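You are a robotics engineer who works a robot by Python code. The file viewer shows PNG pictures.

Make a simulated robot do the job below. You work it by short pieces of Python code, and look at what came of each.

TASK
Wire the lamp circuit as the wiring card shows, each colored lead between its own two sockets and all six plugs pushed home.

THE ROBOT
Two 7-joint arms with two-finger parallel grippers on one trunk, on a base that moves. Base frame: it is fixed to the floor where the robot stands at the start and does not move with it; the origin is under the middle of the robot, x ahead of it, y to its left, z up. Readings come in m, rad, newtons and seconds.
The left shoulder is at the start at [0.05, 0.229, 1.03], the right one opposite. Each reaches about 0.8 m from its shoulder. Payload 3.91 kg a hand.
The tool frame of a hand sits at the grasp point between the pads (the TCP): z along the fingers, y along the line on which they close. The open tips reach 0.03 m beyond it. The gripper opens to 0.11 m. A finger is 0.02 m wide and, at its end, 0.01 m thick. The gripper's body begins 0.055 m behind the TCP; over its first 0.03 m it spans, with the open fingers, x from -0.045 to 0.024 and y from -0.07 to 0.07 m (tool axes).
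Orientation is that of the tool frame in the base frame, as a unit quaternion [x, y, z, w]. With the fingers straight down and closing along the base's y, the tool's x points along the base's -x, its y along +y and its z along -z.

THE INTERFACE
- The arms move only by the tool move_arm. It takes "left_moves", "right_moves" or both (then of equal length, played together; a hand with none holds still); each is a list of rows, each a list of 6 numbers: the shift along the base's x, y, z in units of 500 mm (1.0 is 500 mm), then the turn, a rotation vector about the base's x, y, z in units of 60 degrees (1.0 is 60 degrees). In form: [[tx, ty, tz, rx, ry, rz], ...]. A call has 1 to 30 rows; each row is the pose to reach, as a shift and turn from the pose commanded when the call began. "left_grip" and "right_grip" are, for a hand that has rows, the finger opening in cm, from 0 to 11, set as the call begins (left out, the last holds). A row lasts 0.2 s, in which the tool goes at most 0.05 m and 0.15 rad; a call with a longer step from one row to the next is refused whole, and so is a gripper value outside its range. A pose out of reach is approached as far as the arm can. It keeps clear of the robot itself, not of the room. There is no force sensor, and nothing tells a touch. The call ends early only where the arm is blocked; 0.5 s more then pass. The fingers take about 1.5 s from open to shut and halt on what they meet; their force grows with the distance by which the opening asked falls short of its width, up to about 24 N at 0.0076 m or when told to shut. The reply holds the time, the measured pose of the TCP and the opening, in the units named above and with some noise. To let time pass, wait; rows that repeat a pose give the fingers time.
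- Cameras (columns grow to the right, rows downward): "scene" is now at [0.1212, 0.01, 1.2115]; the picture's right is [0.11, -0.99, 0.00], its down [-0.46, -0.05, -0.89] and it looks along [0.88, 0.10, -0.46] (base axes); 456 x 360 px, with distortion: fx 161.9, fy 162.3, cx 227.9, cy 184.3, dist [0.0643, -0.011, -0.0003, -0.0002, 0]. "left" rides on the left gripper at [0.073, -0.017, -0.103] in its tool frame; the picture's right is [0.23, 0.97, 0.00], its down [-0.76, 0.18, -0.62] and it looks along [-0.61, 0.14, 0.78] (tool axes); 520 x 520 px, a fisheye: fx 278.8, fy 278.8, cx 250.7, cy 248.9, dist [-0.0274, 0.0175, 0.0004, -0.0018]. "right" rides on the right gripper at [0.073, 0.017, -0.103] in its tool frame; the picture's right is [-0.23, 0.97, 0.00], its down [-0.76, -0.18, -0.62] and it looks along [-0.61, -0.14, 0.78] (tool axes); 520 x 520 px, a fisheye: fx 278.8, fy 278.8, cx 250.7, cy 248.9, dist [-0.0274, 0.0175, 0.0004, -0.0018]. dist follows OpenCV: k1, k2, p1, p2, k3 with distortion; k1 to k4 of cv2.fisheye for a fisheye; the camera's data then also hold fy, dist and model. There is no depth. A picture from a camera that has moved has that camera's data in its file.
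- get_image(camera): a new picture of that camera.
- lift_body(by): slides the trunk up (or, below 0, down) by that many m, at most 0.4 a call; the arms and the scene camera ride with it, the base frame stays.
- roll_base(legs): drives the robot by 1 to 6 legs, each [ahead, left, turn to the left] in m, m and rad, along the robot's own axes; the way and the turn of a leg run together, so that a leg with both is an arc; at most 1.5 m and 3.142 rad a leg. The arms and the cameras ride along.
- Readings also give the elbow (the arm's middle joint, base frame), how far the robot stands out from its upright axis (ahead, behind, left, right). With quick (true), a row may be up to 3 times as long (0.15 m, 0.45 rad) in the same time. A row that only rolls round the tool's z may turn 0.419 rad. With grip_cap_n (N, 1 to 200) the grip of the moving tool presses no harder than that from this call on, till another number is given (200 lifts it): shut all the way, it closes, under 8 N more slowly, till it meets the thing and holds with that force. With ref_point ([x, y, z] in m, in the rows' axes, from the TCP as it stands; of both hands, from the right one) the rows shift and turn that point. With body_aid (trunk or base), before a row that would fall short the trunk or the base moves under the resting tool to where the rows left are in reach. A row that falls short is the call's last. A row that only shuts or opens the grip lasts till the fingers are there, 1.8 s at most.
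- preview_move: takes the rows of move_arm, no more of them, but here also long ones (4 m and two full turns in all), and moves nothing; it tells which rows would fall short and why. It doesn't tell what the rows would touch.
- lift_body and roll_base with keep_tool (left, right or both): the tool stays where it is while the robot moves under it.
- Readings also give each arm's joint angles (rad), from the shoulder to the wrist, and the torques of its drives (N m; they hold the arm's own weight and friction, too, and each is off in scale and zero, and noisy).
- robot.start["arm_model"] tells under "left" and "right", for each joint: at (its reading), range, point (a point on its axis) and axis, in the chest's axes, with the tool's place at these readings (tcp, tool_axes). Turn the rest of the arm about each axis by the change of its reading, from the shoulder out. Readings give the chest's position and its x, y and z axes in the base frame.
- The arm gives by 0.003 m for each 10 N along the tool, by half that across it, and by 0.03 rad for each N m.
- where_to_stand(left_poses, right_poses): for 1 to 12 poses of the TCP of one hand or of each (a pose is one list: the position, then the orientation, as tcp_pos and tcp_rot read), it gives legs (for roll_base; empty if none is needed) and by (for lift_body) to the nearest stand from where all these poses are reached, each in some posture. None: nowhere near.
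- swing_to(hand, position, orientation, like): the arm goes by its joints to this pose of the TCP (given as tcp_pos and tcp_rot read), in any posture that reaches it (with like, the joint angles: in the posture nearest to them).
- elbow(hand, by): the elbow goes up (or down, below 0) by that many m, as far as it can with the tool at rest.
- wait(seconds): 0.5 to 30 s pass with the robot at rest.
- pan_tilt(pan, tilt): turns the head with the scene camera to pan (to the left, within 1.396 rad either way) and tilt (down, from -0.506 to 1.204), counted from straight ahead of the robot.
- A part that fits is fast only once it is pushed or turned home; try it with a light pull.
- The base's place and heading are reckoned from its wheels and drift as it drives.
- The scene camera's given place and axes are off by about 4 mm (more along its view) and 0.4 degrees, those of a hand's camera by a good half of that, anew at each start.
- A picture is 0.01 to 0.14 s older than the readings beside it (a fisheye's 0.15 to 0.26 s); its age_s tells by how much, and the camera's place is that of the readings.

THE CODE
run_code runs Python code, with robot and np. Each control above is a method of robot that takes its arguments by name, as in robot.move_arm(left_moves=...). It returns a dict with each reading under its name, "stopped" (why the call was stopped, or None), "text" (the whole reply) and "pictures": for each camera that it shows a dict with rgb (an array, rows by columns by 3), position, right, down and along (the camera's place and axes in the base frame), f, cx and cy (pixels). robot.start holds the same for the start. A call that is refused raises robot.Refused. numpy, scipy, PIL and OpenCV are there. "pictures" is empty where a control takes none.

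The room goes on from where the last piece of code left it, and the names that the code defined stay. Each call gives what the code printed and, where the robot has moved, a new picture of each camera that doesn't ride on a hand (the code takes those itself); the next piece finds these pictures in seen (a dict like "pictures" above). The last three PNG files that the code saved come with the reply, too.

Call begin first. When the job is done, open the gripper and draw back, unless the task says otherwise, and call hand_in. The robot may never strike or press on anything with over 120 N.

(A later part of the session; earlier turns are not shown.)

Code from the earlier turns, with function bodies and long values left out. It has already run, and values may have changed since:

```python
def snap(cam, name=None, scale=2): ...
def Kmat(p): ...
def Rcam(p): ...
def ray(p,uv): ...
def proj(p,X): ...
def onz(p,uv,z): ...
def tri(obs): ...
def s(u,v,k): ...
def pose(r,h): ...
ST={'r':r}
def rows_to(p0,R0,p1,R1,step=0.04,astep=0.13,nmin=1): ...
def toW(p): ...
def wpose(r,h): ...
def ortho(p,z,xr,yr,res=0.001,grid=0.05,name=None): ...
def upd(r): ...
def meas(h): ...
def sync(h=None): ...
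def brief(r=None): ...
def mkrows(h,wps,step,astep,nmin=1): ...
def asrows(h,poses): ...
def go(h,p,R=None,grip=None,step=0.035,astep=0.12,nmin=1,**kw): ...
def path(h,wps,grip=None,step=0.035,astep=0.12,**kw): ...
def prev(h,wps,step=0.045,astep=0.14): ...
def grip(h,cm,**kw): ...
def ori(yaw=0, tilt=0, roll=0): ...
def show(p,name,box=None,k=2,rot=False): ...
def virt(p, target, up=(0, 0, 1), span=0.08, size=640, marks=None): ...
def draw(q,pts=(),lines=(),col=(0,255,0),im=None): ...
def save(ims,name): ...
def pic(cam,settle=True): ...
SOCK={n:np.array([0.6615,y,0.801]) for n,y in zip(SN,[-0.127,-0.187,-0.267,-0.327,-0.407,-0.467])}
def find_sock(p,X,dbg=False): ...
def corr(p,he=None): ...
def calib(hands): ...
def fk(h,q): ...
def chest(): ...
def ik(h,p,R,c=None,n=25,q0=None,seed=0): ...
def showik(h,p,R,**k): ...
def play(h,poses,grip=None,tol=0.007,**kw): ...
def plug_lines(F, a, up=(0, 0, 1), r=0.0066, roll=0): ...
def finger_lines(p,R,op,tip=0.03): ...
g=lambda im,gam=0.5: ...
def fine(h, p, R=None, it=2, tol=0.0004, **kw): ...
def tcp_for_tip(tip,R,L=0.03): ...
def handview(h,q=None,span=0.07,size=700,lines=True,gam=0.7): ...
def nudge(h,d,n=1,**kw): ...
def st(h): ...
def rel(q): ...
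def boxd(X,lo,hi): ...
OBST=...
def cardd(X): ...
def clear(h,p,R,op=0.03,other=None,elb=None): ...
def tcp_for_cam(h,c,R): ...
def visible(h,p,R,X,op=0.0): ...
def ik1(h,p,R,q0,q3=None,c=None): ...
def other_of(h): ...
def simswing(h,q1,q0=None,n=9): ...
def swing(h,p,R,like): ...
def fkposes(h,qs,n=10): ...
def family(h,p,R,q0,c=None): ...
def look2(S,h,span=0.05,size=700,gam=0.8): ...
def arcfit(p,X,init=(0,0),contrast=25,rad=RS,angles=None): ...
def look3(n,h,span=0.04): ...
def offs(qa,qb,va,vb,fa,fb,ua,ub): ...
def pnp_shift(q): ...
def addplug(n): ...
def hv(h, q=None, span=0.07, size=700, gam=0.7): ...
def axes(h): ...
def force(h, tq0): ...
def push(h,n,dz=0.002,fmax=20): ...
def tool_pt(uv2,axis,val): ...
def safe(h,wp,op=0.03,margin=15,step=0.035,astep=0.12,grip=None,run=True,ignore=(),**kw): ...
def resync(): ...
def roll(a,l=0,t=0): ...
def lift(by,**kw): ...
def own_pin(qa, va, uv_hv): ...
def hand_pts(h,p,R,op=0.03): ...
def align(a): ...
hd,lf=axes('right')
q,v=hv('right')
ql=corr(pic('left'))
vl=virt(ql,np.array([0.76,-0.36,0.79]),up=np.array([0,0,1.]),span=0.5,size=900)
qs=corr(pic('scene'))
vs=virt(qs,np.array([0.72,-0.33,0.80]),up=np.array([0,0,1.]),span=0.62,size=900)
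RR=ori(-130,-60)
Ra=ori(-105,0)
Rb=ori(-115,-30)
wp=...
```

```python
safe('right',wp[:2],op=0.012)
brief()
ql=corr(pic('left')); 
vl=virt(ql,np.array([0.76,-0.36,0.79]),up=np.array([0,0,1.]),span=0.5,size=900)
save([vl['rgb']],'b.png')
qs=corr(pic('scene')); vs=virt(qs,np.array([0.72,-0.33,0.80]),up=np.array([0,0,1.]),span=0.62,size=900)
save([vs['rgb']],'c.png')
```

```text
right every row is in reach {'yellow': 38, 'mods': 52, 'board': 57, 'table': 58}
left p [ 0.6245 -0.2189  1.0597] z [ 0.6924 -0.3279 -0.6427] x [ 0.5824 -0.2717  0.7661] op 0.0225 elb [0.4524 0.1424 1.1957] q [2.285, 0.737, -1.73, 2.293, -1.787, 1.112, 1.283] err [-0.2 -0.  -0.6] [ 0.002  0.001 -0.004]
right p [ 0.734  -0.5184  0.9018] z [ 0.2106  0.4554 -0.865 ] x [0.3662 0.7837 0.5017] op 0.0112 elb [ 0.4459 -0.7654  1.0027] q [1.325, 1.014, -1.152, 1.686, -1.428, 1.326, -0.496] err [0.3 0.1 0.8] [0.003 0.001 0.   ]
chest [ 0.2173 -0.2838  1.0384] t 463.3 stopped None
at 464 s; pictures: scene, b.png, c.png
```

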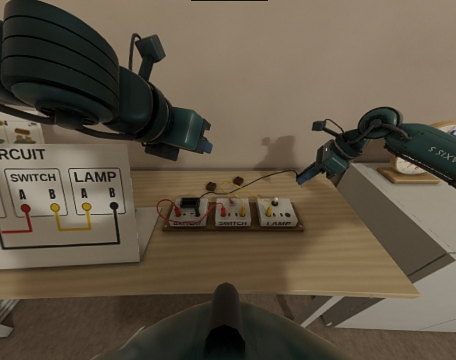

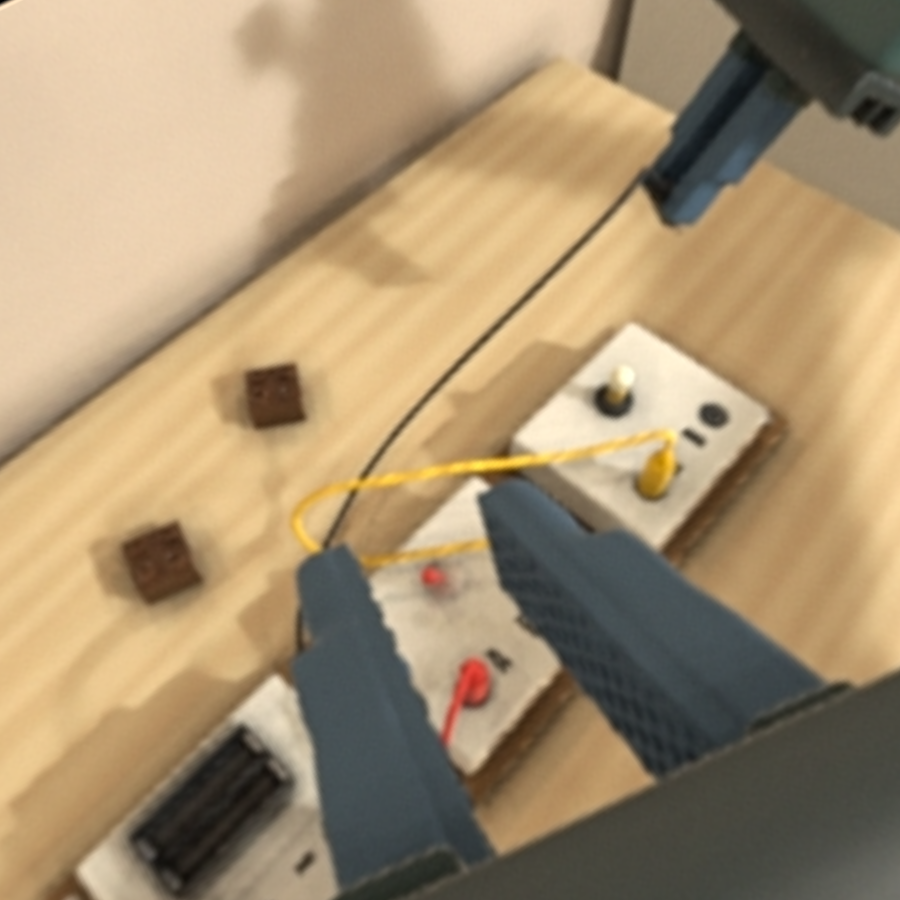

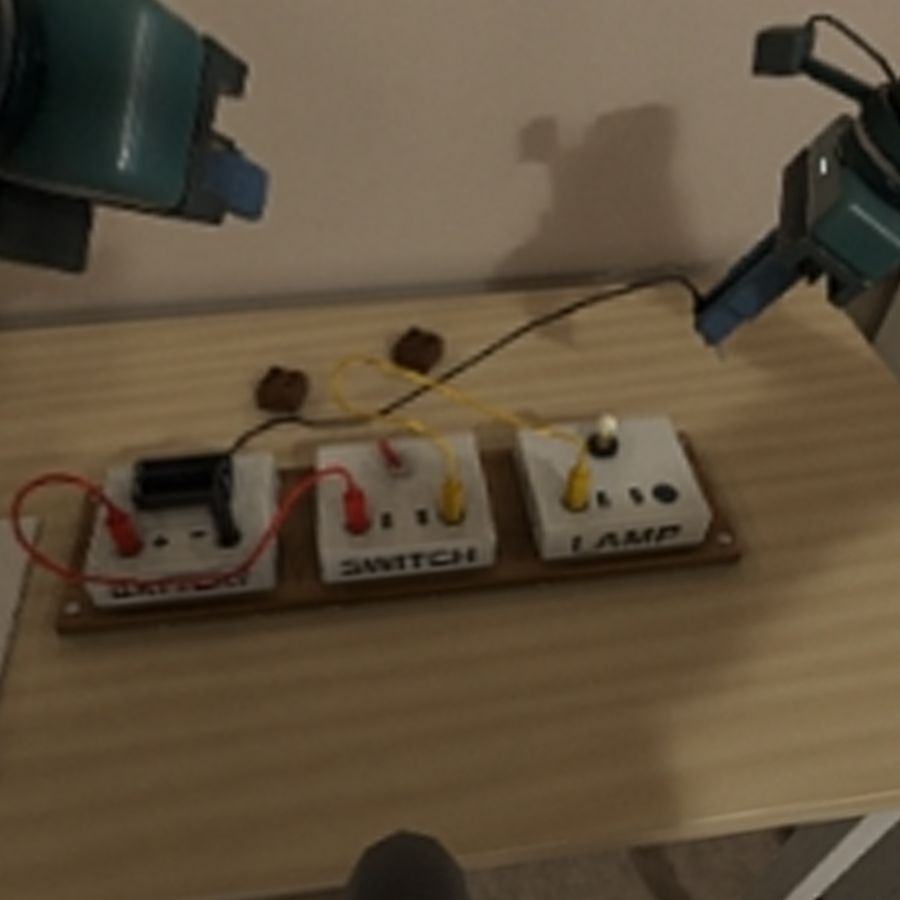

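```python
print(OBST)
print(ST['r']['text'])
show(qs,'a.png',(228,60,456,300),4)
```

```text
{'table': ((0.468, -0.712, 0.72), (0.957, 1.0, 0.759)), 'board': ((0.622, -0.52, 0.7), (0.748, -0.075, 0.772)), 'mods': ((0.638, -0.493, 0.7), (0.733, -0.1, 0.8027)), 'batt': ((0.685, -0.19, 0.7), (0.72, -0.122, 0.82)), 'toggle': ((0.695, -0.305, 0.7), (0.715, -0.275, 0.832)), 'bulb': ((0.695, -0.447, 0.7), (0.717, -0.425, 0.838)), 'wall': ((0.975, -2, 0), (2, 2, 3)), 'cab': ((0.55, -1.5, 0), (1.0, -0.8, 0.86)), 'cardbase': ((0.53, -0.052, 0.7), (0.722, 0.37, 0.763)), 'brick1': ((0.825, -0.222, 0.7), (0.865, -0.182, 0.785)), 'brick2': ((0.845, -0.348, 0.7), (0.893, -0.3, 0.785)), 'plug swA': ((np.float64(0.6515565411231681), np.float64(-0.27280228356113584), 0.7), (np.float64(0.6655565411231681), np.float64(-0.2588022835611358), 0.86)), 'plug bat+': ((np.float64(0.6500777967693288), np.float64(-0.1328100933677683), 0.7), (np.float64(0.6640777967693288), np.float64(-0.1188100933677683), 0.86)), 'red': ((0.625, -0.27, 0.7), (0.68, -0.07, 0.885)), 'plug swB': ((np.float64(0.652190288703385), np.float64(-0.3327989365011505), 0.7), (np.float64(0.666190288703385), np.float64(-0.3187989365011505), 0.86)), 'plug lA': ((np.float64(0.6530352854770075), np.float64(-0.4127944737545034), 0.7), (np.float64(0.6670352854770075), np.float64(-0.3987944737545034), 0.86)), 'yellow': ((0.65, -0.41, 0.7), (0.775, -0.25, 0.9)), 'plug bat-': ((np.float64(0.6507115443495456), np.float64(-0.19280674630778297), 0.7), (np.float64(0.6647115443495456), np.float64(-0.17880674630778295), 0.86))}
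clock: 464.4
left_tcp_pos: [0.6617, -0.0003, 1.0598]
left_tcp_rot: [0.905, -0.044, 0.423, 0.023]
left_opening: 0.0225
left_joint angles: [2.285, 0.735, -1.73, 2.293, -1.787, 1.112, 1.283]
left_joint torques: [9.14, -1.41, 4.77, -3.68, -0.67, -0.03, -0.41]
left_elbow: [0.3799, 0.284, 1.1957]
right_tcp_pos: [0.8644, -0.2466, 0.9018]
right_tcp_rot: [0.716, 0.648, 0.191, -0.175]
right_opening: 0.0112
right_joint angles: [1.326, 1.012, -1.154, 1.684, -1.428, 1.328, -0.497]
right_joint torques: [11.02, 1.62, 7.19, 0.2, 0.3, -0.57, 0.02]
right_elbow: [0.6734, -0.5739, 1.0026]
trunk travel left (down, up): [-0.259, 0.244]
robot x, y, heading: [0.2977, -0.1973, 0.346]
stands out: [0.563, 0.295, 0.485, 0.552]
chest position: [0.2989, -0.1961, 1.0384]
chest axes: [[0.9412, 0.338, 0.0], [-0.338, 0.9412, 0.0], [0.0, 0.0, 1.0]]
head pan, tilt: [0.002, 0.7]
at 464 s; pictures: a.png
```

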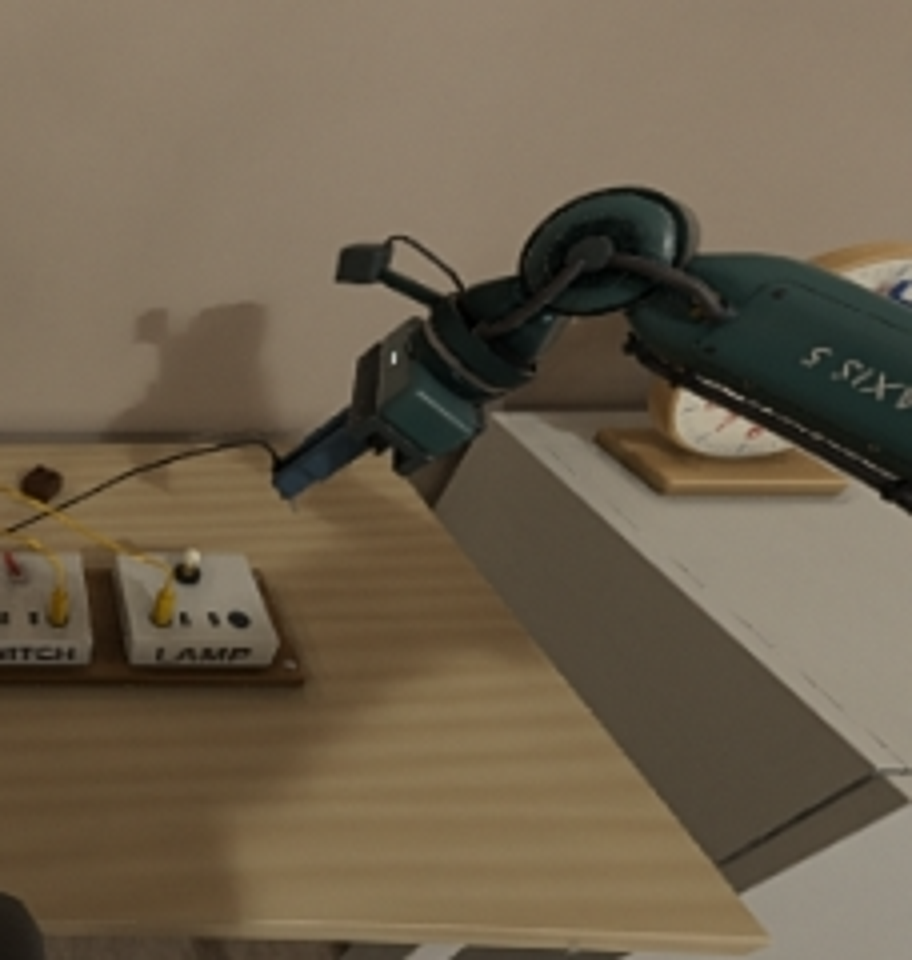

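```python
safe('right',wp[2:],op=0.012)
brief()
ql=corr(pic('left')); 
vl=virt(ql,np.array([0.72,-0.38,0.81]),up=np.array([0,0,1.]),span=0.45,size=900)
save([vl['rgb']],'b.png')
qs=corr(pic('scene')); vs=virt(qs,np.array([0.72,-0.33,0.80]),up=np.array([0,0,1.]),span=0.62,size=900)
save([vs['rgb']],'c.png')
q,v=hv('right')
save([v['rgb']],'a.png')
```

```text
right every row is in reach {'plug lA': 42, 'bulb': 43, 'yellow': 44, 'mods': 52}
left p [ 0.6245 -0.219   1.0598] z [ 0.6943 -0.3268 -0.6412] x [ 0.5826 -0.2679  0.7673] op 0.0225 elb [0.4524 0.1424 1.1957] q [2.285, 0.735, -1.73, 2.293, -1.787, 1.112, 1.283] err [-0.2 -0.1 -0.5] [0. 0. 0.]
right p [ 0.6433 -0.4883  0.877 ] z [ 0.5508  0.6707 -0.4969] x [0.3213 0.3791 0.8678] op 0.0112 elb [ 0.3216 -0.8186  1.013 ] q [0.922, 1.452, -1.141, 2.265, -1.625, 0.405, -0.155] err [-0.6 -2.6 -0.7] [0.007 0.003 0.007]
chest [ 0.2172 -0.2839  1.0384] t 466.2 stopped None
at 468 s; pictures: scene, b.png, c.png, a.png
```

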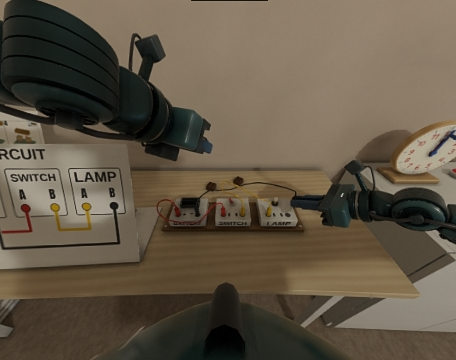

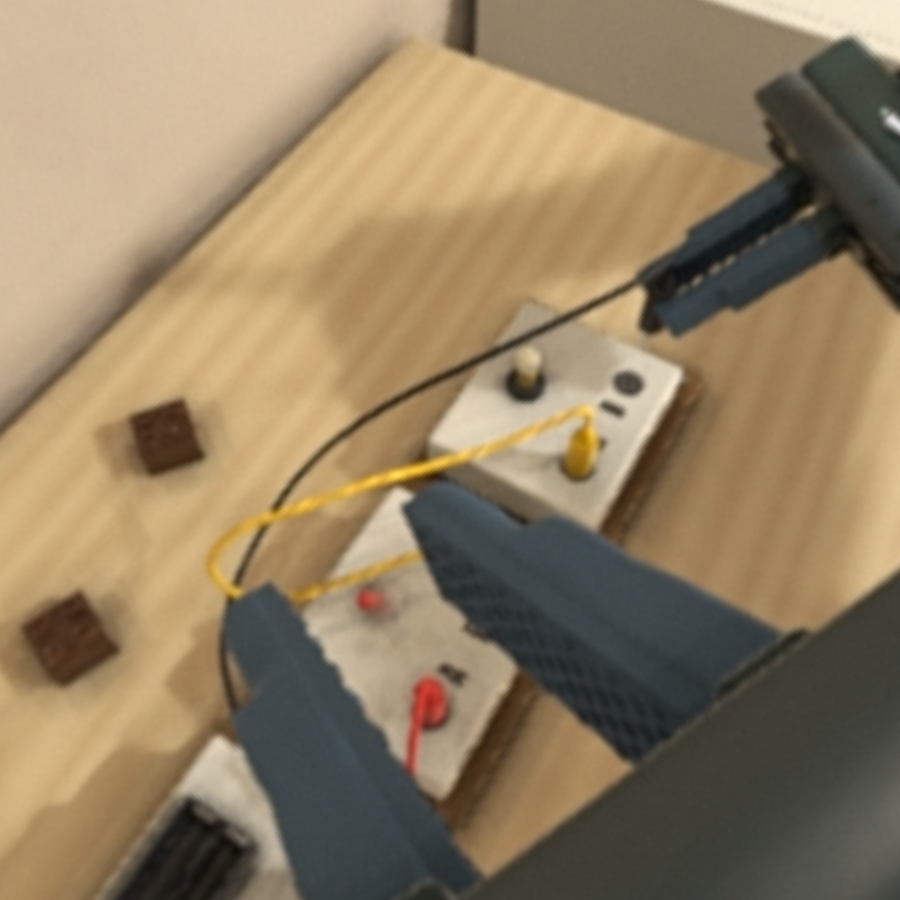

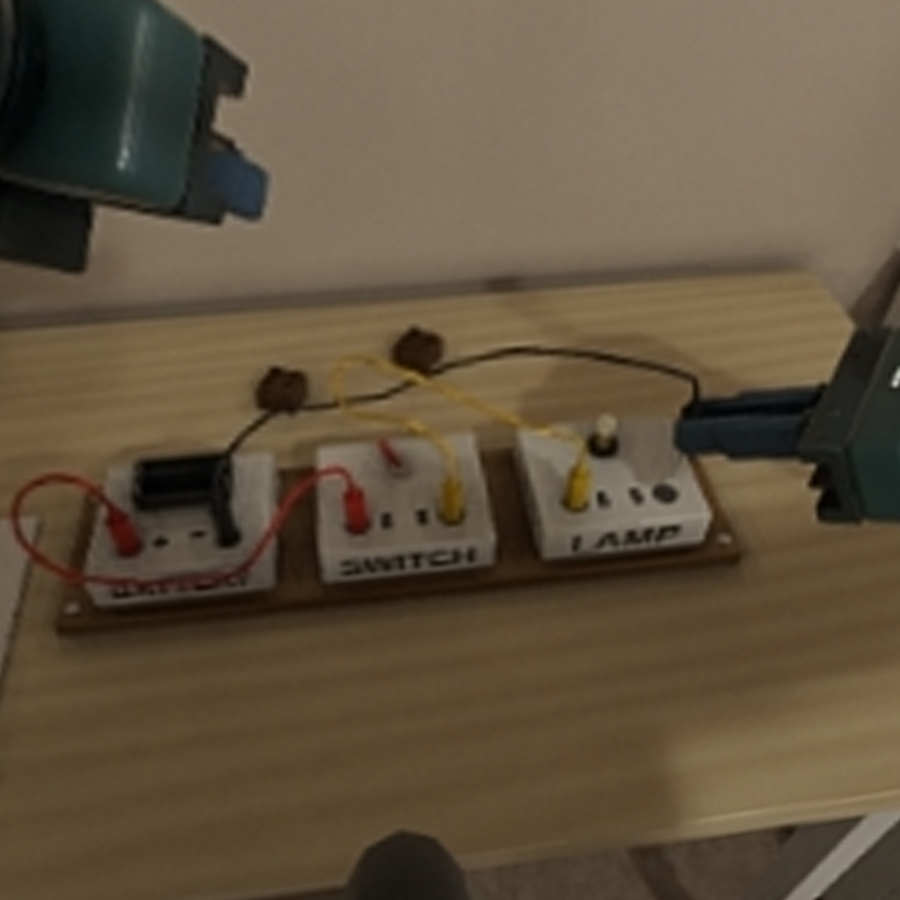

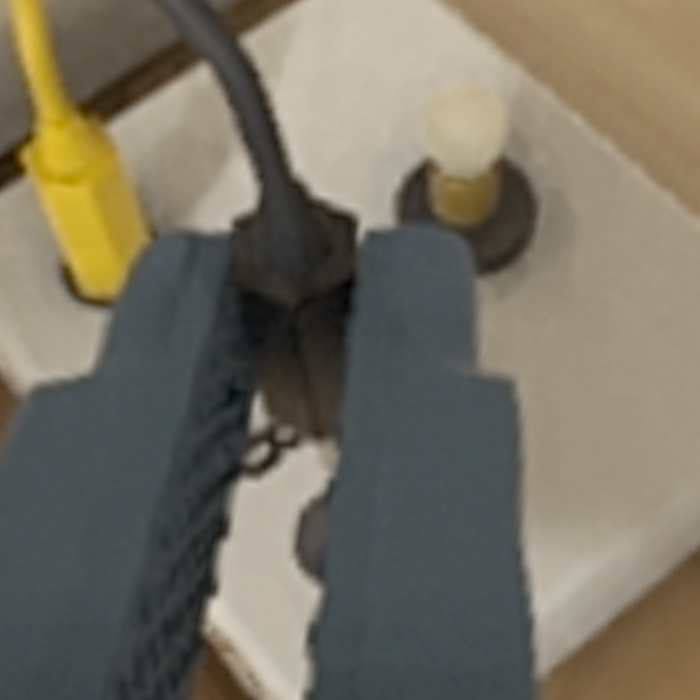

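```python
for yaw,tilt,c in [(165,-70,(0.505,-0.33,0.945)),(165,-70,(0.505,-0.30,0.945)),(160,-70,(0.51,-0.31,0.945)),(170,-70,(0.49,-0.34,0.945)),(165,-60,(0.505,-0.33,0.96))]:
    Ro=ori(yaw,tilt); p=tcp_for_cam('left',c,Ro); print(yaw,tilt,c,p)
    Rm=ori(160,-55)
    safe('left',[(np.array([p[0],p[1],1.0]),Rm),(p,Ro)],op=0.012,run=False)
    try: print(visible('left',p,Ro,SOCK['lB']))
    except Exception as e: print(e)
```

```text
165 -70 (0.505, -0.33, 0.945) [ 0.57   -0.365   0.8412]
left every row is in reach {'mods': 45, 'yellow': 47, 'plug swB': 56, 'board': 57}
(array([333., 170.]), np.float64(0.251))
165 -70 (0.505, -0.3, 0.945) [ 0.57   -0.335   0.8412]
left every row is in reach {'mods': 45, 'yellow': 47, 'plug swB': 49, 'board': 57}
(array([359., 173.]), np.float64(0.268))
160 -70 (0.51, -0.31, 0.945) [ 0.5717 -0.3505  0.8412]
left every row is in reach {'mods': 43, 'yellow': 45, 'plug swB': 49, 'board': 56}
(array([336., 164.]), np.float64(0.259))
170 -70 (0.49, -0.34, 0.945) [ 0.5578 -0.3692  0.8412]
left left hand would fall short: row 7, 8 (row 7: the arm would meet the robot's body; short by 0.012 m and 0.017 rad; another posture of the arm reaches the last pose; with body_aid the robot looks for a place from which the rows are in reach) {'mods': 56, 'yellow': 59, 'table': 61, 'board': 63}
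NOT RUN
(array([336., 167.]), np.float64(0.255))
165 -60 (0.505, -0.33, 0.96) [ 0.5515 -0.3601  0.8453]
left every row is in reach {'mods': 63, 'table': 63, 'yellow': 66, 'board': 69}
(array([338., 137.]), np.float64(0.26))
at 468 s; pictures: scene
```

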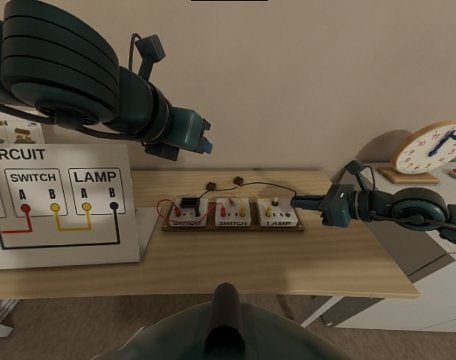

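```python
Ro=ori(165,-68); p=tcp_for_cam('left',(0.507,-0.33,0.947),Ro); Rm=ori(160,-55)
ok=safe('left',[(np.array([p[0],p[1],1.0]),Rm),(p,Ro)],op=0.012,grip=1)
brief()
if ok:
    safe('right',[(tcp_for_tip(SOCK['lB']+[0,0,0.048],RR),RR)],op=0.012)
    brief()
    qa,qb,va,vb,fa,fb=look3('lB','right',0.07)
```

```text
left every row is in reach {'mods': 46, 'yellow': 49, 'board': 56, 'plug swB': 57}
left p [ 0.568  -0.3647  0.8391] z [ 0.8933 -0.2459 -0.3763] x [ 0.3619 -0.103   0.9265] op 0.0105 elb [ 0.5459 -0.1584  1.1151] q [1.881, -0.293, -2.187, 2.168, -2.615, 1.686, 2.47] err [-0.4 -0.7 -1.6] [ 0.003  0.001 -0.008]
right p [ 0.6437 -0.4883  0.8772] z [ 0.5525  0.6674 -0.4993] x [0.3223 0.3814 0.8664] op 0.0112 elb [ 0.3186 -0.8183  1.0085] q [0.923, 1.45, -1.14, 2.264, -1.62, 0.41, -0.159] err [-0.2 -2.6 -0.5] [0.003 0.003 0.004]
chest [ 0.2172 -0.2839  1.0387] t 470.8 stopped None
right every row is in reach {'bulb': 37, 'mods': 40, 'plug lA': 41, 'yellow': 44}
left p [ 0.5681 -0.3647  0.8393] z [ 0.8933 -0.2459 -0.3763] x [ 0.3619 -0.103   0.9265] op 0.0105 elb [ 0.5476 -0.1557  1.1139] q [1.883, -0.291, -2.185, 2.168, -2.615, 1.686, 2.47] err [-0.4 -0.6 -1.4] [ 0.003  0.001 -0.008]
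right p [ 0.6427 -0.4861  0.8645] z [ 0.5523  0.6681 -0.4986] x [0.3211 0.3814 0.8668] op 0.0112 elb [ 0.321  -0.8167  1.0057] q [0.894, 1.445, -1.159, 2.257, -1.649, 0.375, -0.166] err [-1.2 -0.4 -1.2] [0.004 0.002 0.005]
chest [ 0.2172 -0.2839  1.0387] t 471.5 stopped None
sock [-0.8525 -0.5754  0.    ] 27 [348.4797 379.2017]
sock [-0.1343  0.737   0.    ] 90 [345.7386 414.3417]
at 472 s; pictures: scene, a.png
```

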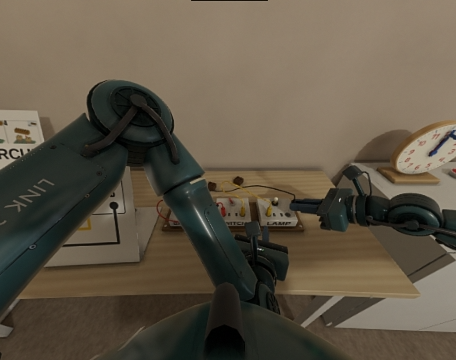

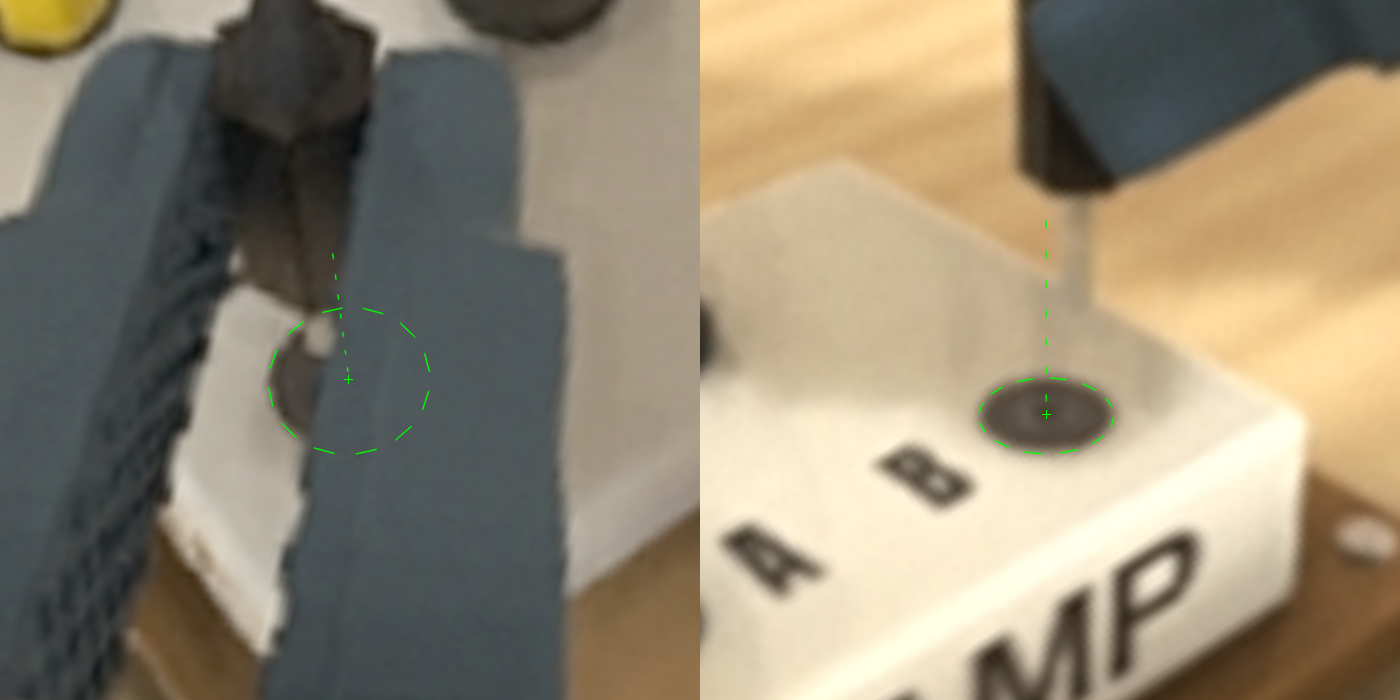

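```python
X,res=tri([(va,(320,345)),(vb,(375,305))]); print((X-SOCK['lB'])*1000,res)
hd,lf=axes('right')
nudge('right',0.0033*hd-0.0018*lf+[0,0,-0.008],3)
brief()
qa,qb,va,vb,fa,fb=look3('lB','right',0.04)
```

```text
[-3.6248 -1.8761 15.6162] [array([ 3.2, -9.2]), array([6.9, 3.6])]
left p [ 0.5669 -0.3644  0.8384] z [ 0.8937 -0.2443 -0.3762] x [ 0.3616 -0.1041  0.9265] op 0.0105 elb [ 0.5469 -0.157   1.1144] q [1.881, -0.293, -2.185, 2.169, -2.615, 1.688, 2.47] err [-1.6 -0.4 -2.3] [ 0.005  0.    -0.007]
right p [ 0.6464 -0.4865  0.8581] z [ 0.5523  0.6681 -0.4986] x [0.3211 0.3814 0.8668] op 0.0112 elb [ 0.3284 -0.8149  1.0022] q [0.887, 1.421, -1.166, 2.238, -1.674, 0.372, -0.157] err [-1.1 -2.2  0.4] [0.004 0.002 0.005]
chest [ 0.2172 -0.2839  1.0387] t 472.9 stopped None
sock [-0.9551  0.3807  0.    ] 38 [337.6484 389.6929]
sock [0.0435 0.6313 0.    ] 90 [342.351  461.3385]
at 473 s; pictures: scene, a.png
```

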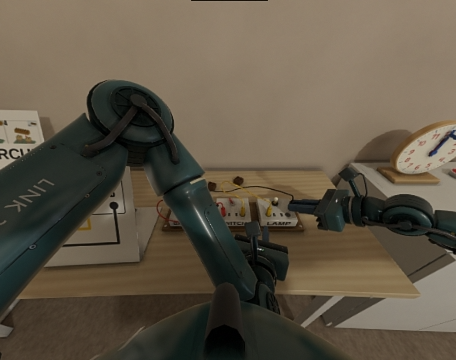

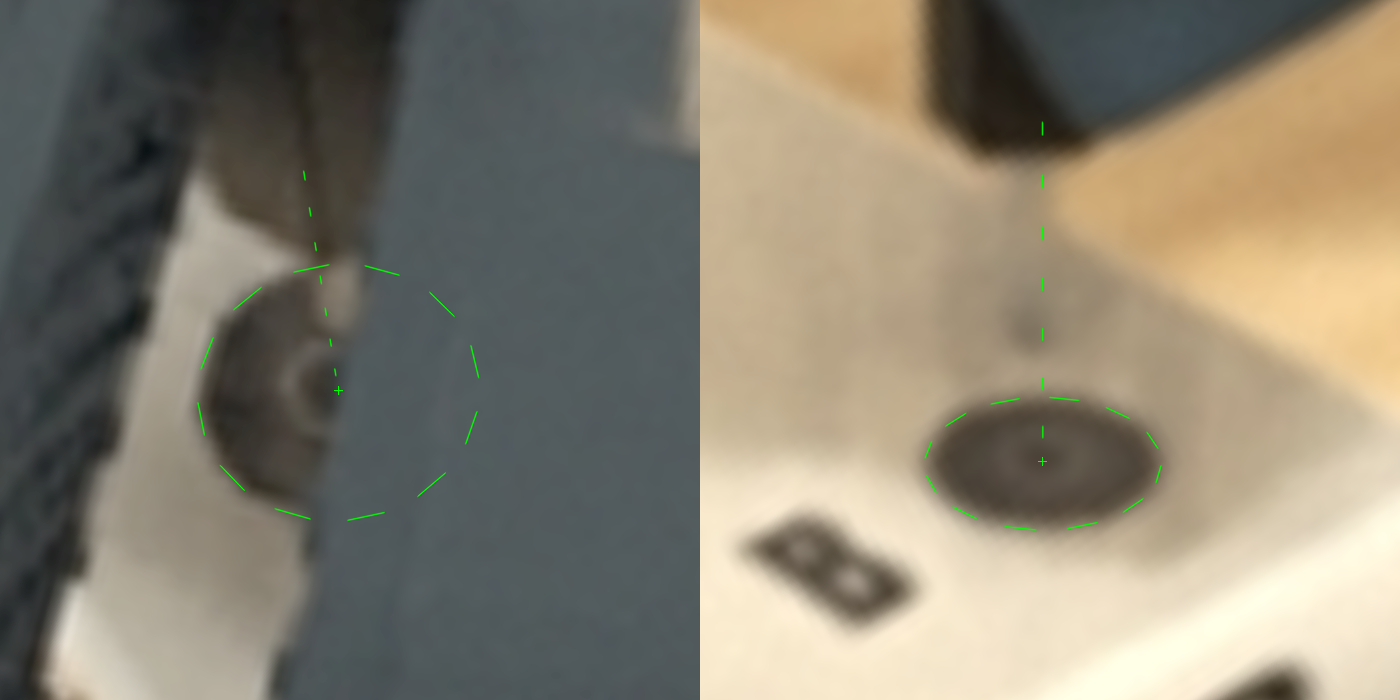

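```python
nudge('right',-0.0008*hd+0.0005*lf+[0,0,-0.006],3)
brief()
qa,qb,va,vb,fa,fb=look3('lB','right',0.04)
```

```text
left p [ 0.567  -0.3645  0.8384] z [ 0.8937 -0.2443 -0.3762] x [ 0.3616 -0.1041  0.9265] op 0.0105 elb [ 0.5469 -0.157   1.1144] q [1.881, -0.293, -2.185, 2.169, -2.615, 1.688, 2.47] err [-1.5 -0.4 -2.3] [ 0.005  0.    -0.007]
right p [ 0.6444 -0.4861  0.8497] z [ 0.5523  0.6681 -0.4986] x [0.3211 0.3814 0.8668] op 0.0112 elb [ 0.3256 -0.8162  1.0017] q [0.871, 1.421, -1.175, 2.234, -1.686, 0.354, -0.162] err [-2.2 -1.5 -2. ] [0.004 0.002 0.005]
chest [ 0.2172 -0.2839  1.0387] t 474.3 stopped None
sock [-1.3768 -0.215   0.    ] 32 [337.2387 402.7174]
sock [0.146  0.4926 0.    ] 89 [342.8556 459.9809]
at 475 s; pictures: scene, a.png
```

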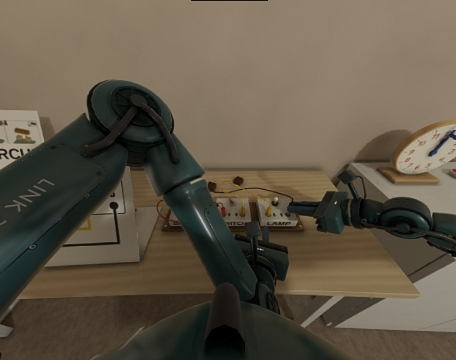

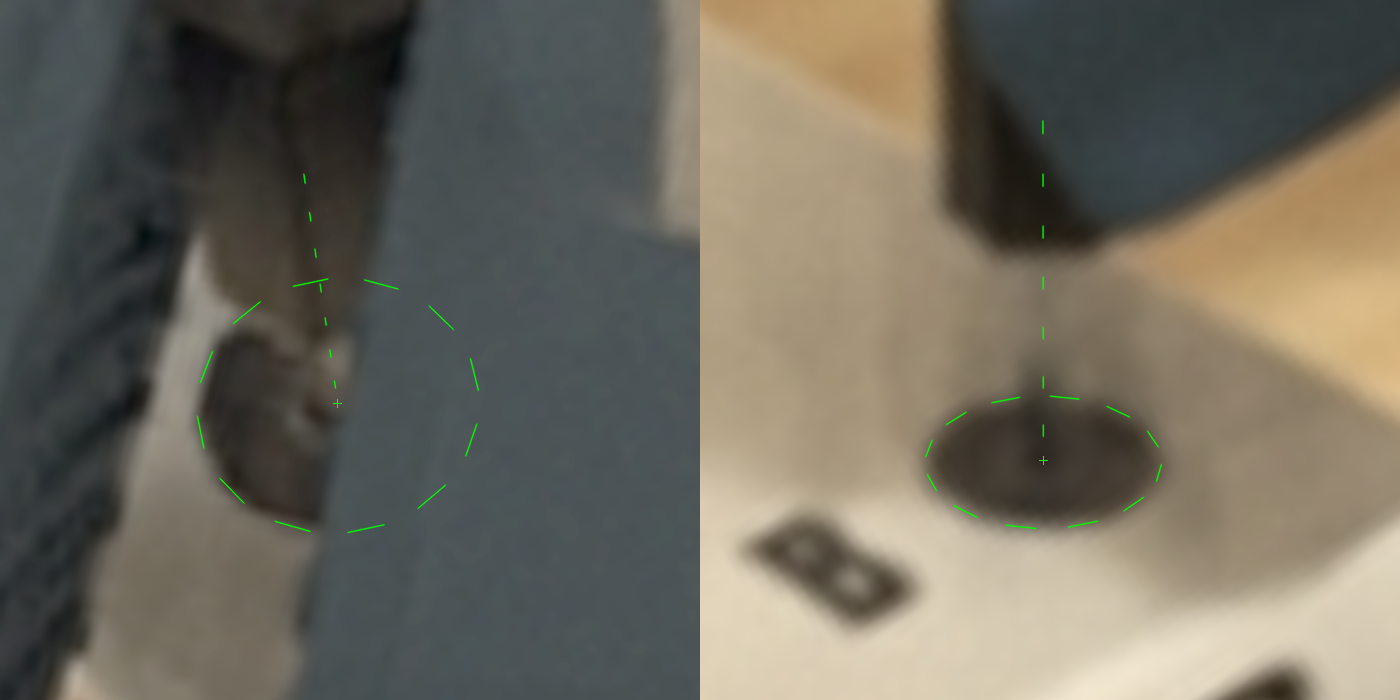

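```python
TQ0=np.array(ST['r']['right_joint torques']); push('right',4,fmax=7)
qa,qb,va,vb,fa,fb=look3('lB','right',0.04)
```

```text
cmd z 849.7 meas 849.5 F [-2.  -2.   1.9] op 0.0112 None
cmd z 847.7 meas 848.4 F [-1.4 -1.2  1.9] op 0.0112 None
cmd z 845.7 meas 846.8 F [-4.3 -2.5  4.3] op 0.0112 None
cmd z 843.7 meas 842.8 F [-1.6 -0.9  2.1] op 0.0112 None
sock [-0.3817  0.13    0.    ] 22 [347.7225 390.6618]
sock [0.0077 0.6309 0.    ] 87 [342.6965 461.5645]
at 478 s; pictures: scene, a.png
```

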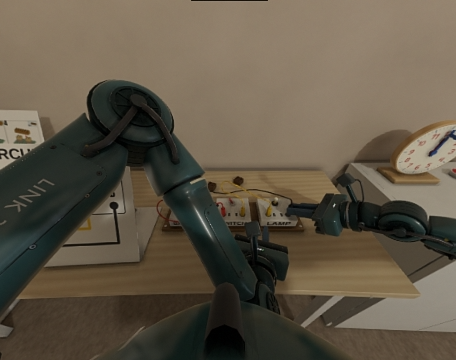

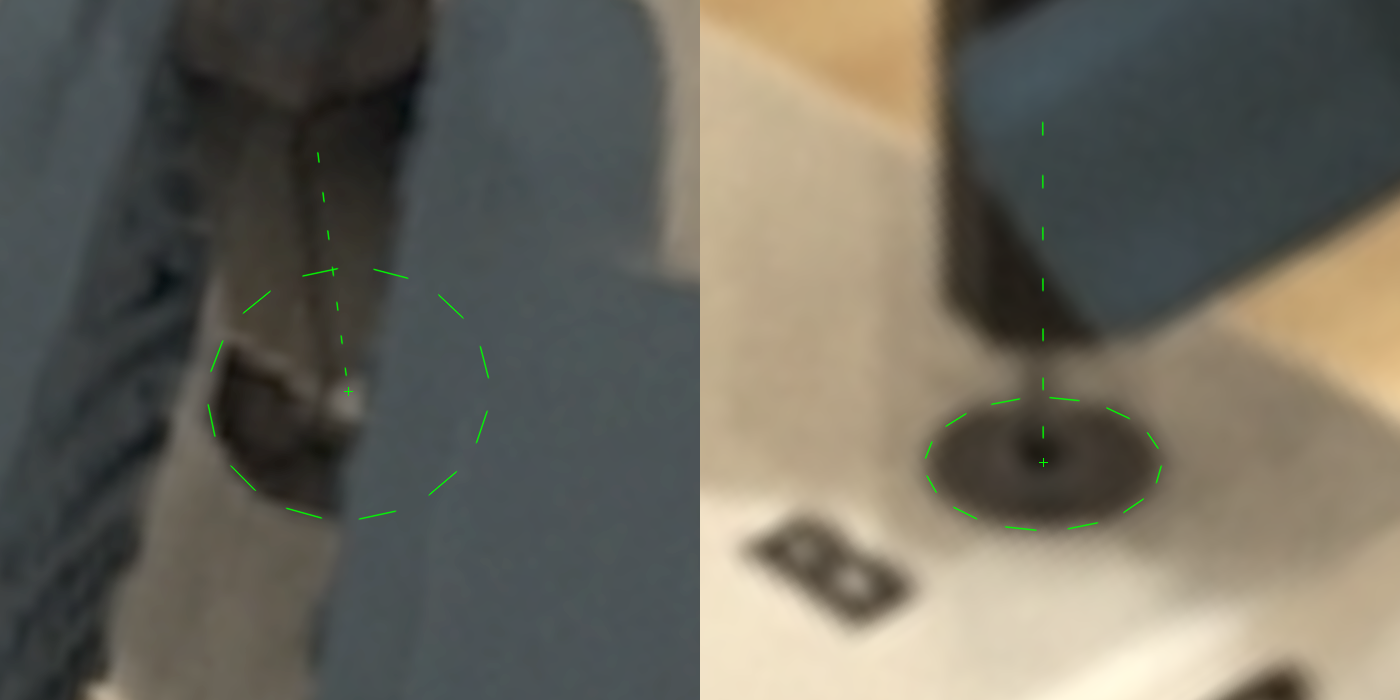

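```python
push('right',12,fmax=17)
qa,qb,va,vb,fa,fb=look3('lB','right',0.05)
```

```text
cmd z 841.7 meas 842.9 F [-2.3 -1.3  2.8] op 0.0112 None
cmd z 839.7 meas 839.7 F [-4.1 -2.3  3.8] op 0.0112 None
cmd z 837.7 meas 838.8 F [-2.  -1.7  3.9] op 0.0112 None
cmd z 835.7 meas 837.3 F [-4.3 -2.9  6.1] op 0.0112 None
cmd z 833.7 meas 836.4 F [-3.1 -2.3  6.5] op 0.0112 None
cmd z 831.7 meas 834.2 F [-5.3 -3.4  8.3] op 0.0112 None
cmd z 829.7 meas 833.0 F [-4.2 -3.3  8.3] op 0.0112 None
cmd z 827.7 meas 830.9 F [-4.4 -3.4  8.2] op 0.0112 None
cmd z 825.7 meas 830.2 F [-4.9 -2.9  8.7] op 0.0112 None
cmd z 823.7 meas 830.1 F [-3.  -2.5 10.9] op 0.0112 None
cmd z 821.7 meas 829.8 F [-4.7 -6.5 16.8] op 0.0112 None
cmd z 819.7 meas 829.9 F [-4.2 -4.4 19.7] op 0.0112 None
force limit
sock [-1.0876 -1.0366  0.    ] 42 [366.6211 437.3511]
at 486 s; pictures: scene, a.png
```

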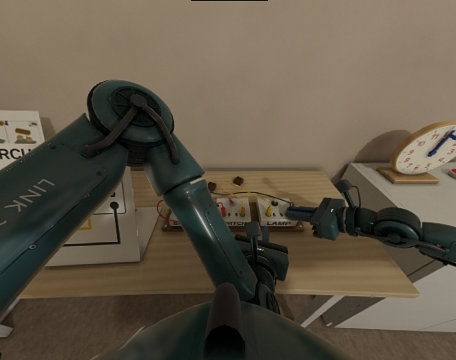

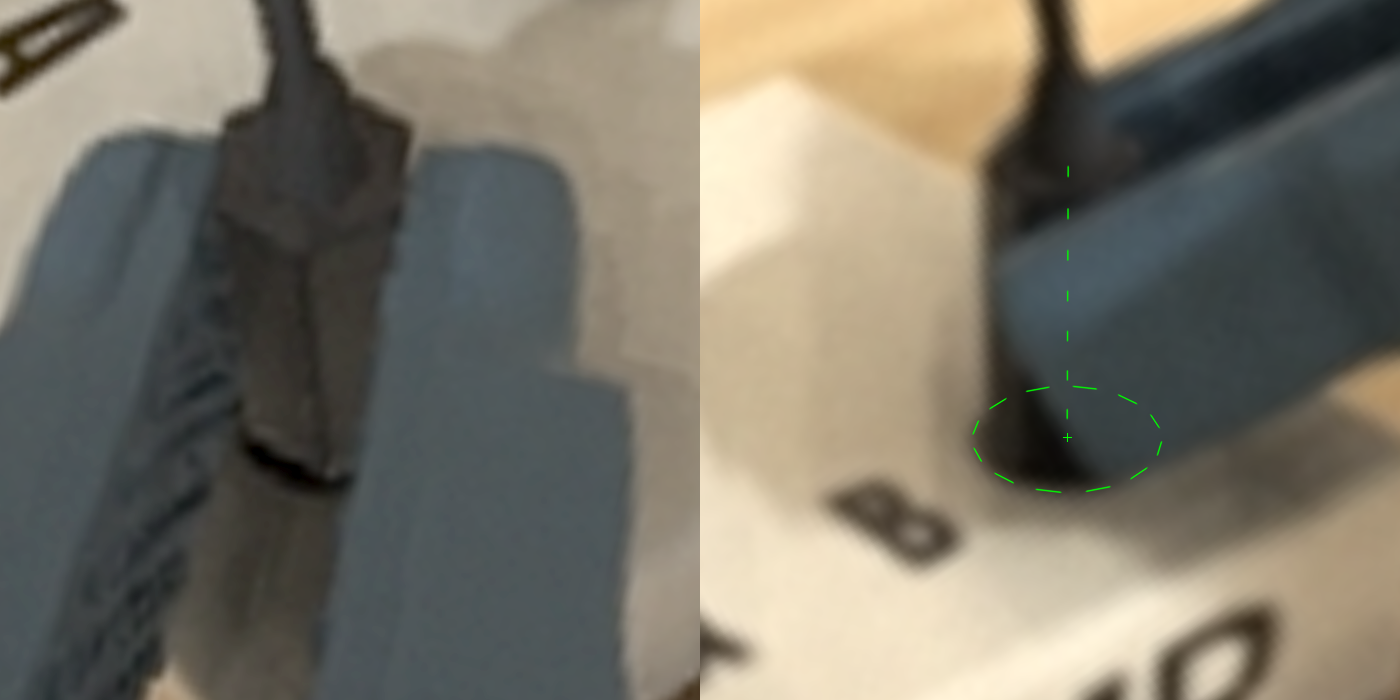

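```python
nudge('right',[0,0,0.010],3,tol=0.03); grip('right',2.2); nudge('right',[0,0,0.005],2); grip('right',0); brief()
qa0,qb0,va0,vb0,_,_=look3('lB','right',0.05)
TQ0=np.array(ST['r']['right_joint torques']); push('right',7,fmax=15)
qa,qb,va,vb,fa,fb=look3('lB','right',0.05)
save([vb0['rgb'],vb['rgb']],'b.png')
```

```text
left p [ 0.5667 -0.3633  0.8383] z [ 0.8927 -0.244  -0.3788] x [ 0.364  -0.1049  0.9255] op 0.0105 elb [ 0.5478 -0.1604  1.1161] q [1.883, -0.293, -2.185, 2.169, -2.615, 1.686, 2.468] err [-1.7  0.7 -2.4] [ 0.006  0.003 -0.007]
right p [ 0.645  -0.4837  0.8364] z [ 0.5555  0.6657 -0.4983] x [0.3177 0.3839 0.867 ] op 0.011 elb [ 0.3283 -0.8139  0.9945] q [0.829, 1.401, -1.185, 2.22, -1.761, 0.319, -0.134] err [-1.5  0.9  1.7] [ 0.    -0.003  0.004]
chest [ 0.217  -0.2844  1.0376] t 489.0 stopped None
sock [-0.8707 -0.7692  0.    ] 58 [362.6905 437.3651]
cmd z 832.7 meas 836.3 F [-1.3 -0.3  4.2] op 0.0109 None
cmd z 830.7 meas 836.0 F [-2.6 -1.2  7.6] op 0.0109 None
cmd z 828.7 meas 836.0 F [-1.5 -0.7  9. ] op 0.0109 None
cmd z 826.7 meas 834.2 F [-3.6 -2.5 13.5] op 0.0109 None
cmd z 824.7 meas 834.2 F [-4.  -4.6 15.3] op 0.0109 None
force limit
sock [-0.5695 -0.1563  0.    ] 59 [355.1499 438.4899]
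at 493 s; pictures: scene, a.png, b.png
```

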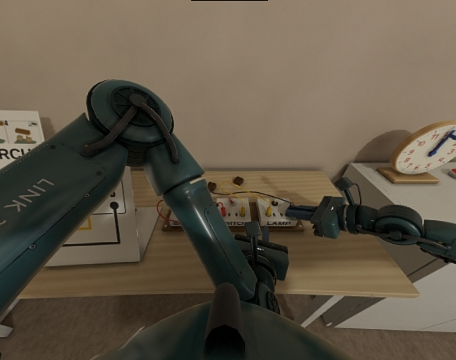

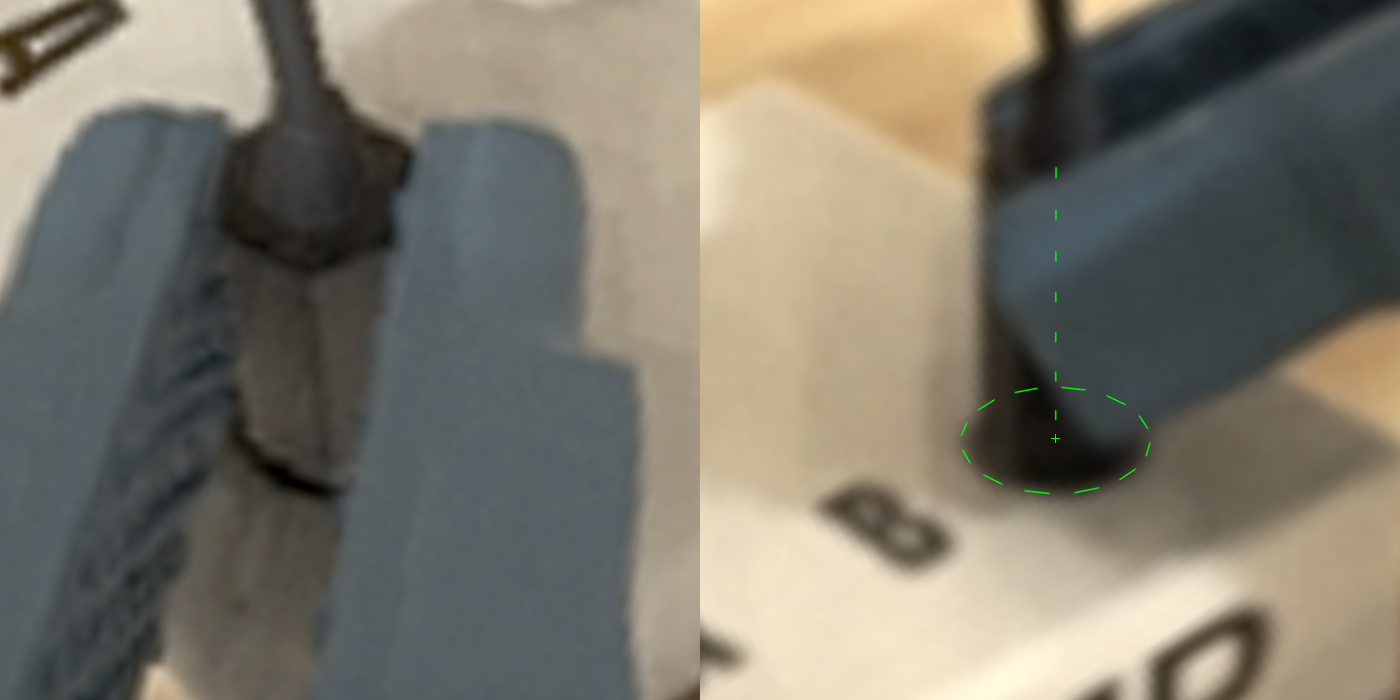

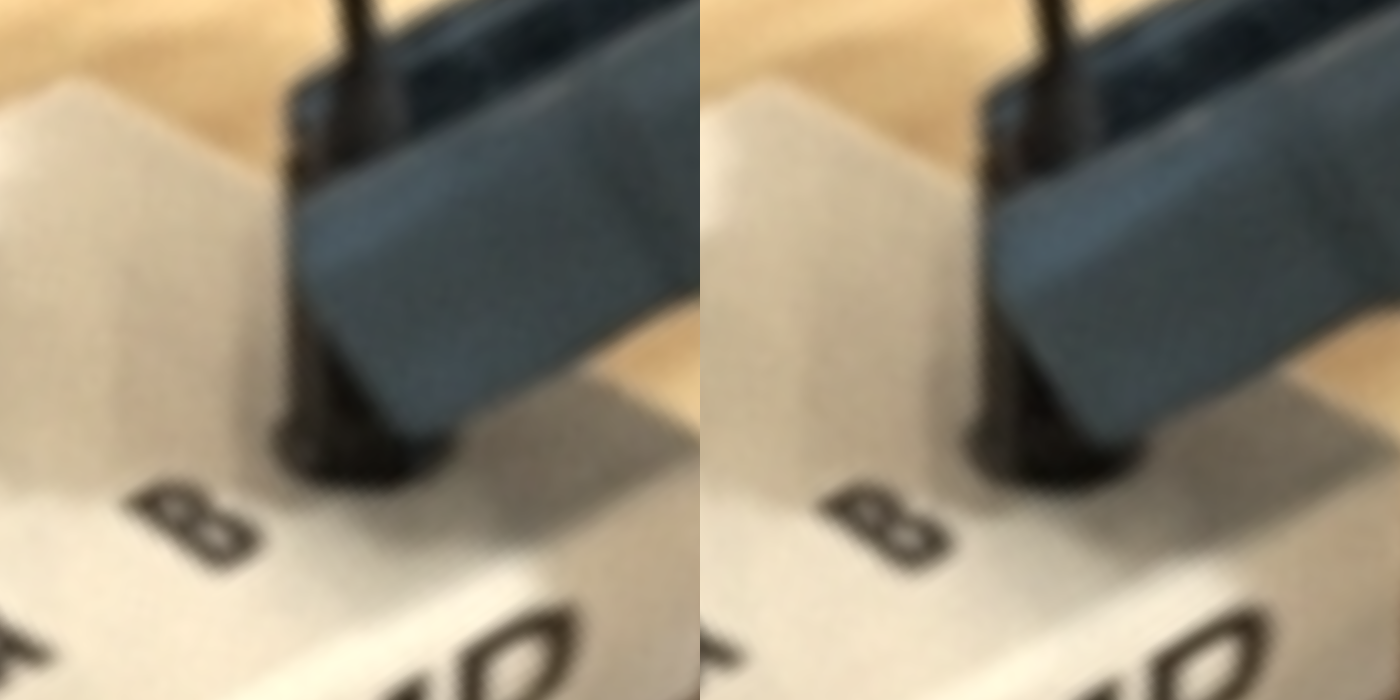

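```python
nudge('right',[0,0,0.010],3,tol=0.03); grip('right',2.4); nudge('right',-0.05*hd+[0,0,0.03],5); brief()
addplug('lB')
ql=corr(pic('left')); qr=corr(pic('right',False))
v1=virt(ql,np.array([0.66,-0.436,0.825]),up=np.array([0,0,1.]),span=0.12,size=700)
v2=virt(qr,np.array([0.66,-0.44,0.825]),up=np.array([0,0,1.]),span=0.12,size=700)
save([v1['rgb'],v2['rgb']],'a.png')
```

```text
left p [ 0.5685 -0.3642  0.8406] z [ 0.8923 -0.2456 -0.3789] x [ 0.3644 -0.1038  0.9254] op 0.0105 elb [ 0.5467 -0.158   1.1166] q [1.883, -0.293, -2.185, 2.169, -2.615, 1.686, 2.47] err [ 0.  -0.1 -0.1] [ 0.004  0.004 -0.008]
right p [ 0.6127 -0.5224  0.8645] z [ 0.5548  0.6695 -0.4939] x [0.3142 0.3811 0.8695] op 0.024 elb [ 0.2788 -0.8201  1.0451] q [0.826, 1.63, -1.161, 2.299, -1.236, 0.286, -0.599] err [-1.7  0.5 -0.2] [ 0.005 -0.005  0.007]
chest [ 0.2171 -0.2842  1.0382] t 495.8 stopped None
at 496 s; pictures: scene, a.png
```

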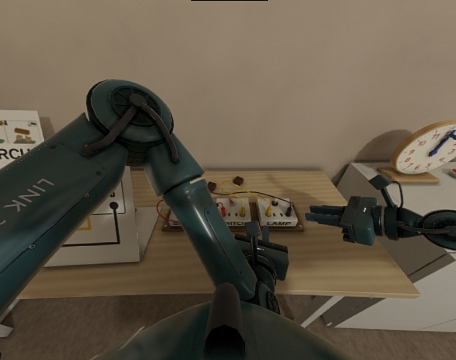

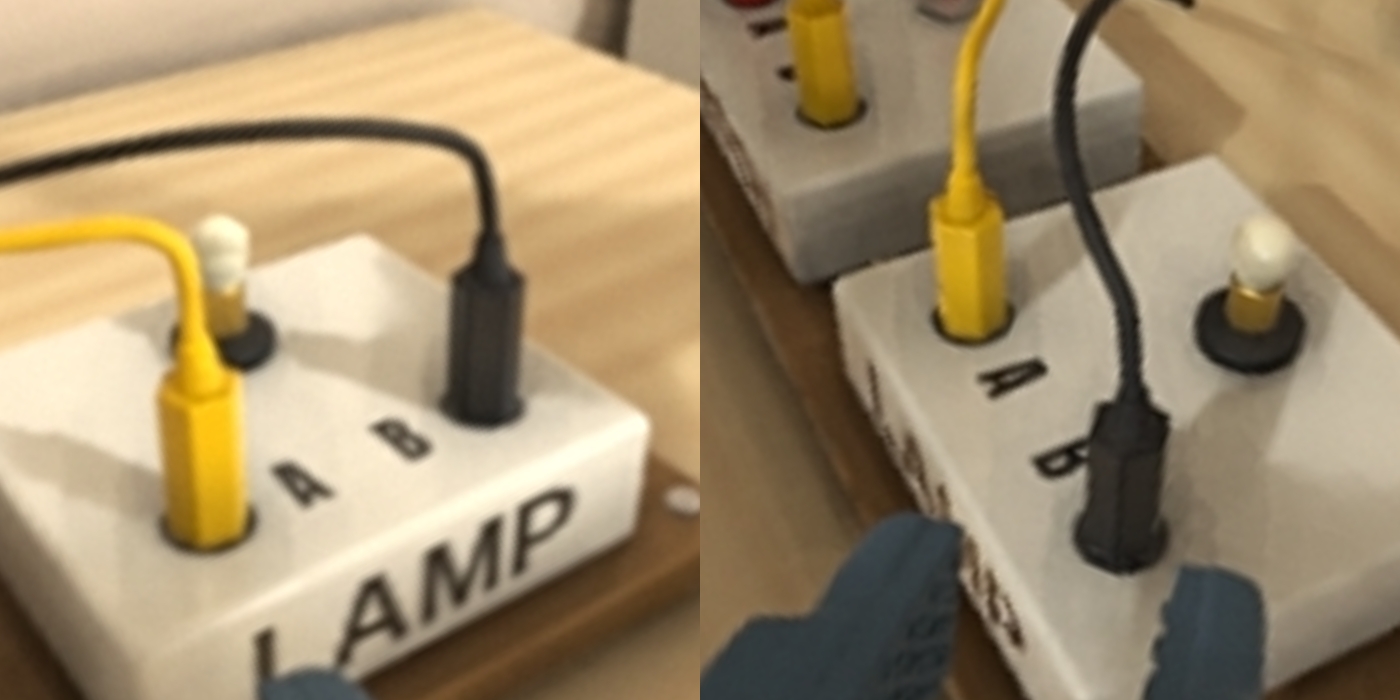

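```python
def six(q,names,span=0.06,size=460):
    ims=[]
    for n in names:
        S=SOCK[n]; v=virt(q,S+[0,0,0.018],up=np.array([0,0,1.]),span=span,size=size); ims.append(v['rgb'])
    return ims
save(six(ql,['swA','swB','lA','lB']),'a.png')
Ro2=ori(175,-68); p2=tcp_for_cam('left',(0.50,-0.16,0.95),Ro2); print(p2)
safe('left',[(p2,Ro2)],op=0.012,run=False)
Ro2=ori(165,-68); p2=tcp_for_cam('left',(0.50,-0.15,0.96),Ro2); print(p2)
safe('left',[(p2,Ro2)],op=0.012,run=False)
```

```text
[ 0.5664 -0.1829  0.8437]
left left hand would fall short: row 5 (row 5: joint 4 at its end (1 is at the shoulder); short by 0.034 m and 0.035 rad; the last pose is in reach with the trunk moved by 0.05 m; with body_aid the robot looks for a place from which the rows are in reach) {'red': 25, 'mods': 46, 'yellow': 49, 'plug swB': 51}
NOT RUN
[ 0.5614 -0.1841  0.8537]
left left hand would fall short: row 4, 5 (row 4: joint 4, 5 at its end (1 is at the shoulder); short by 0.026 m and 0.0 rad; the last pose is in reach with the trunk moved by 0.1 m; with body_aid the robot looks for a place from which the rows are in reach) {'red': 27, 'mods': 47, 'yellow': 49, 'plug swB': 52}
NOT RUN
at 496 s; pictures: scene, a.png
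```

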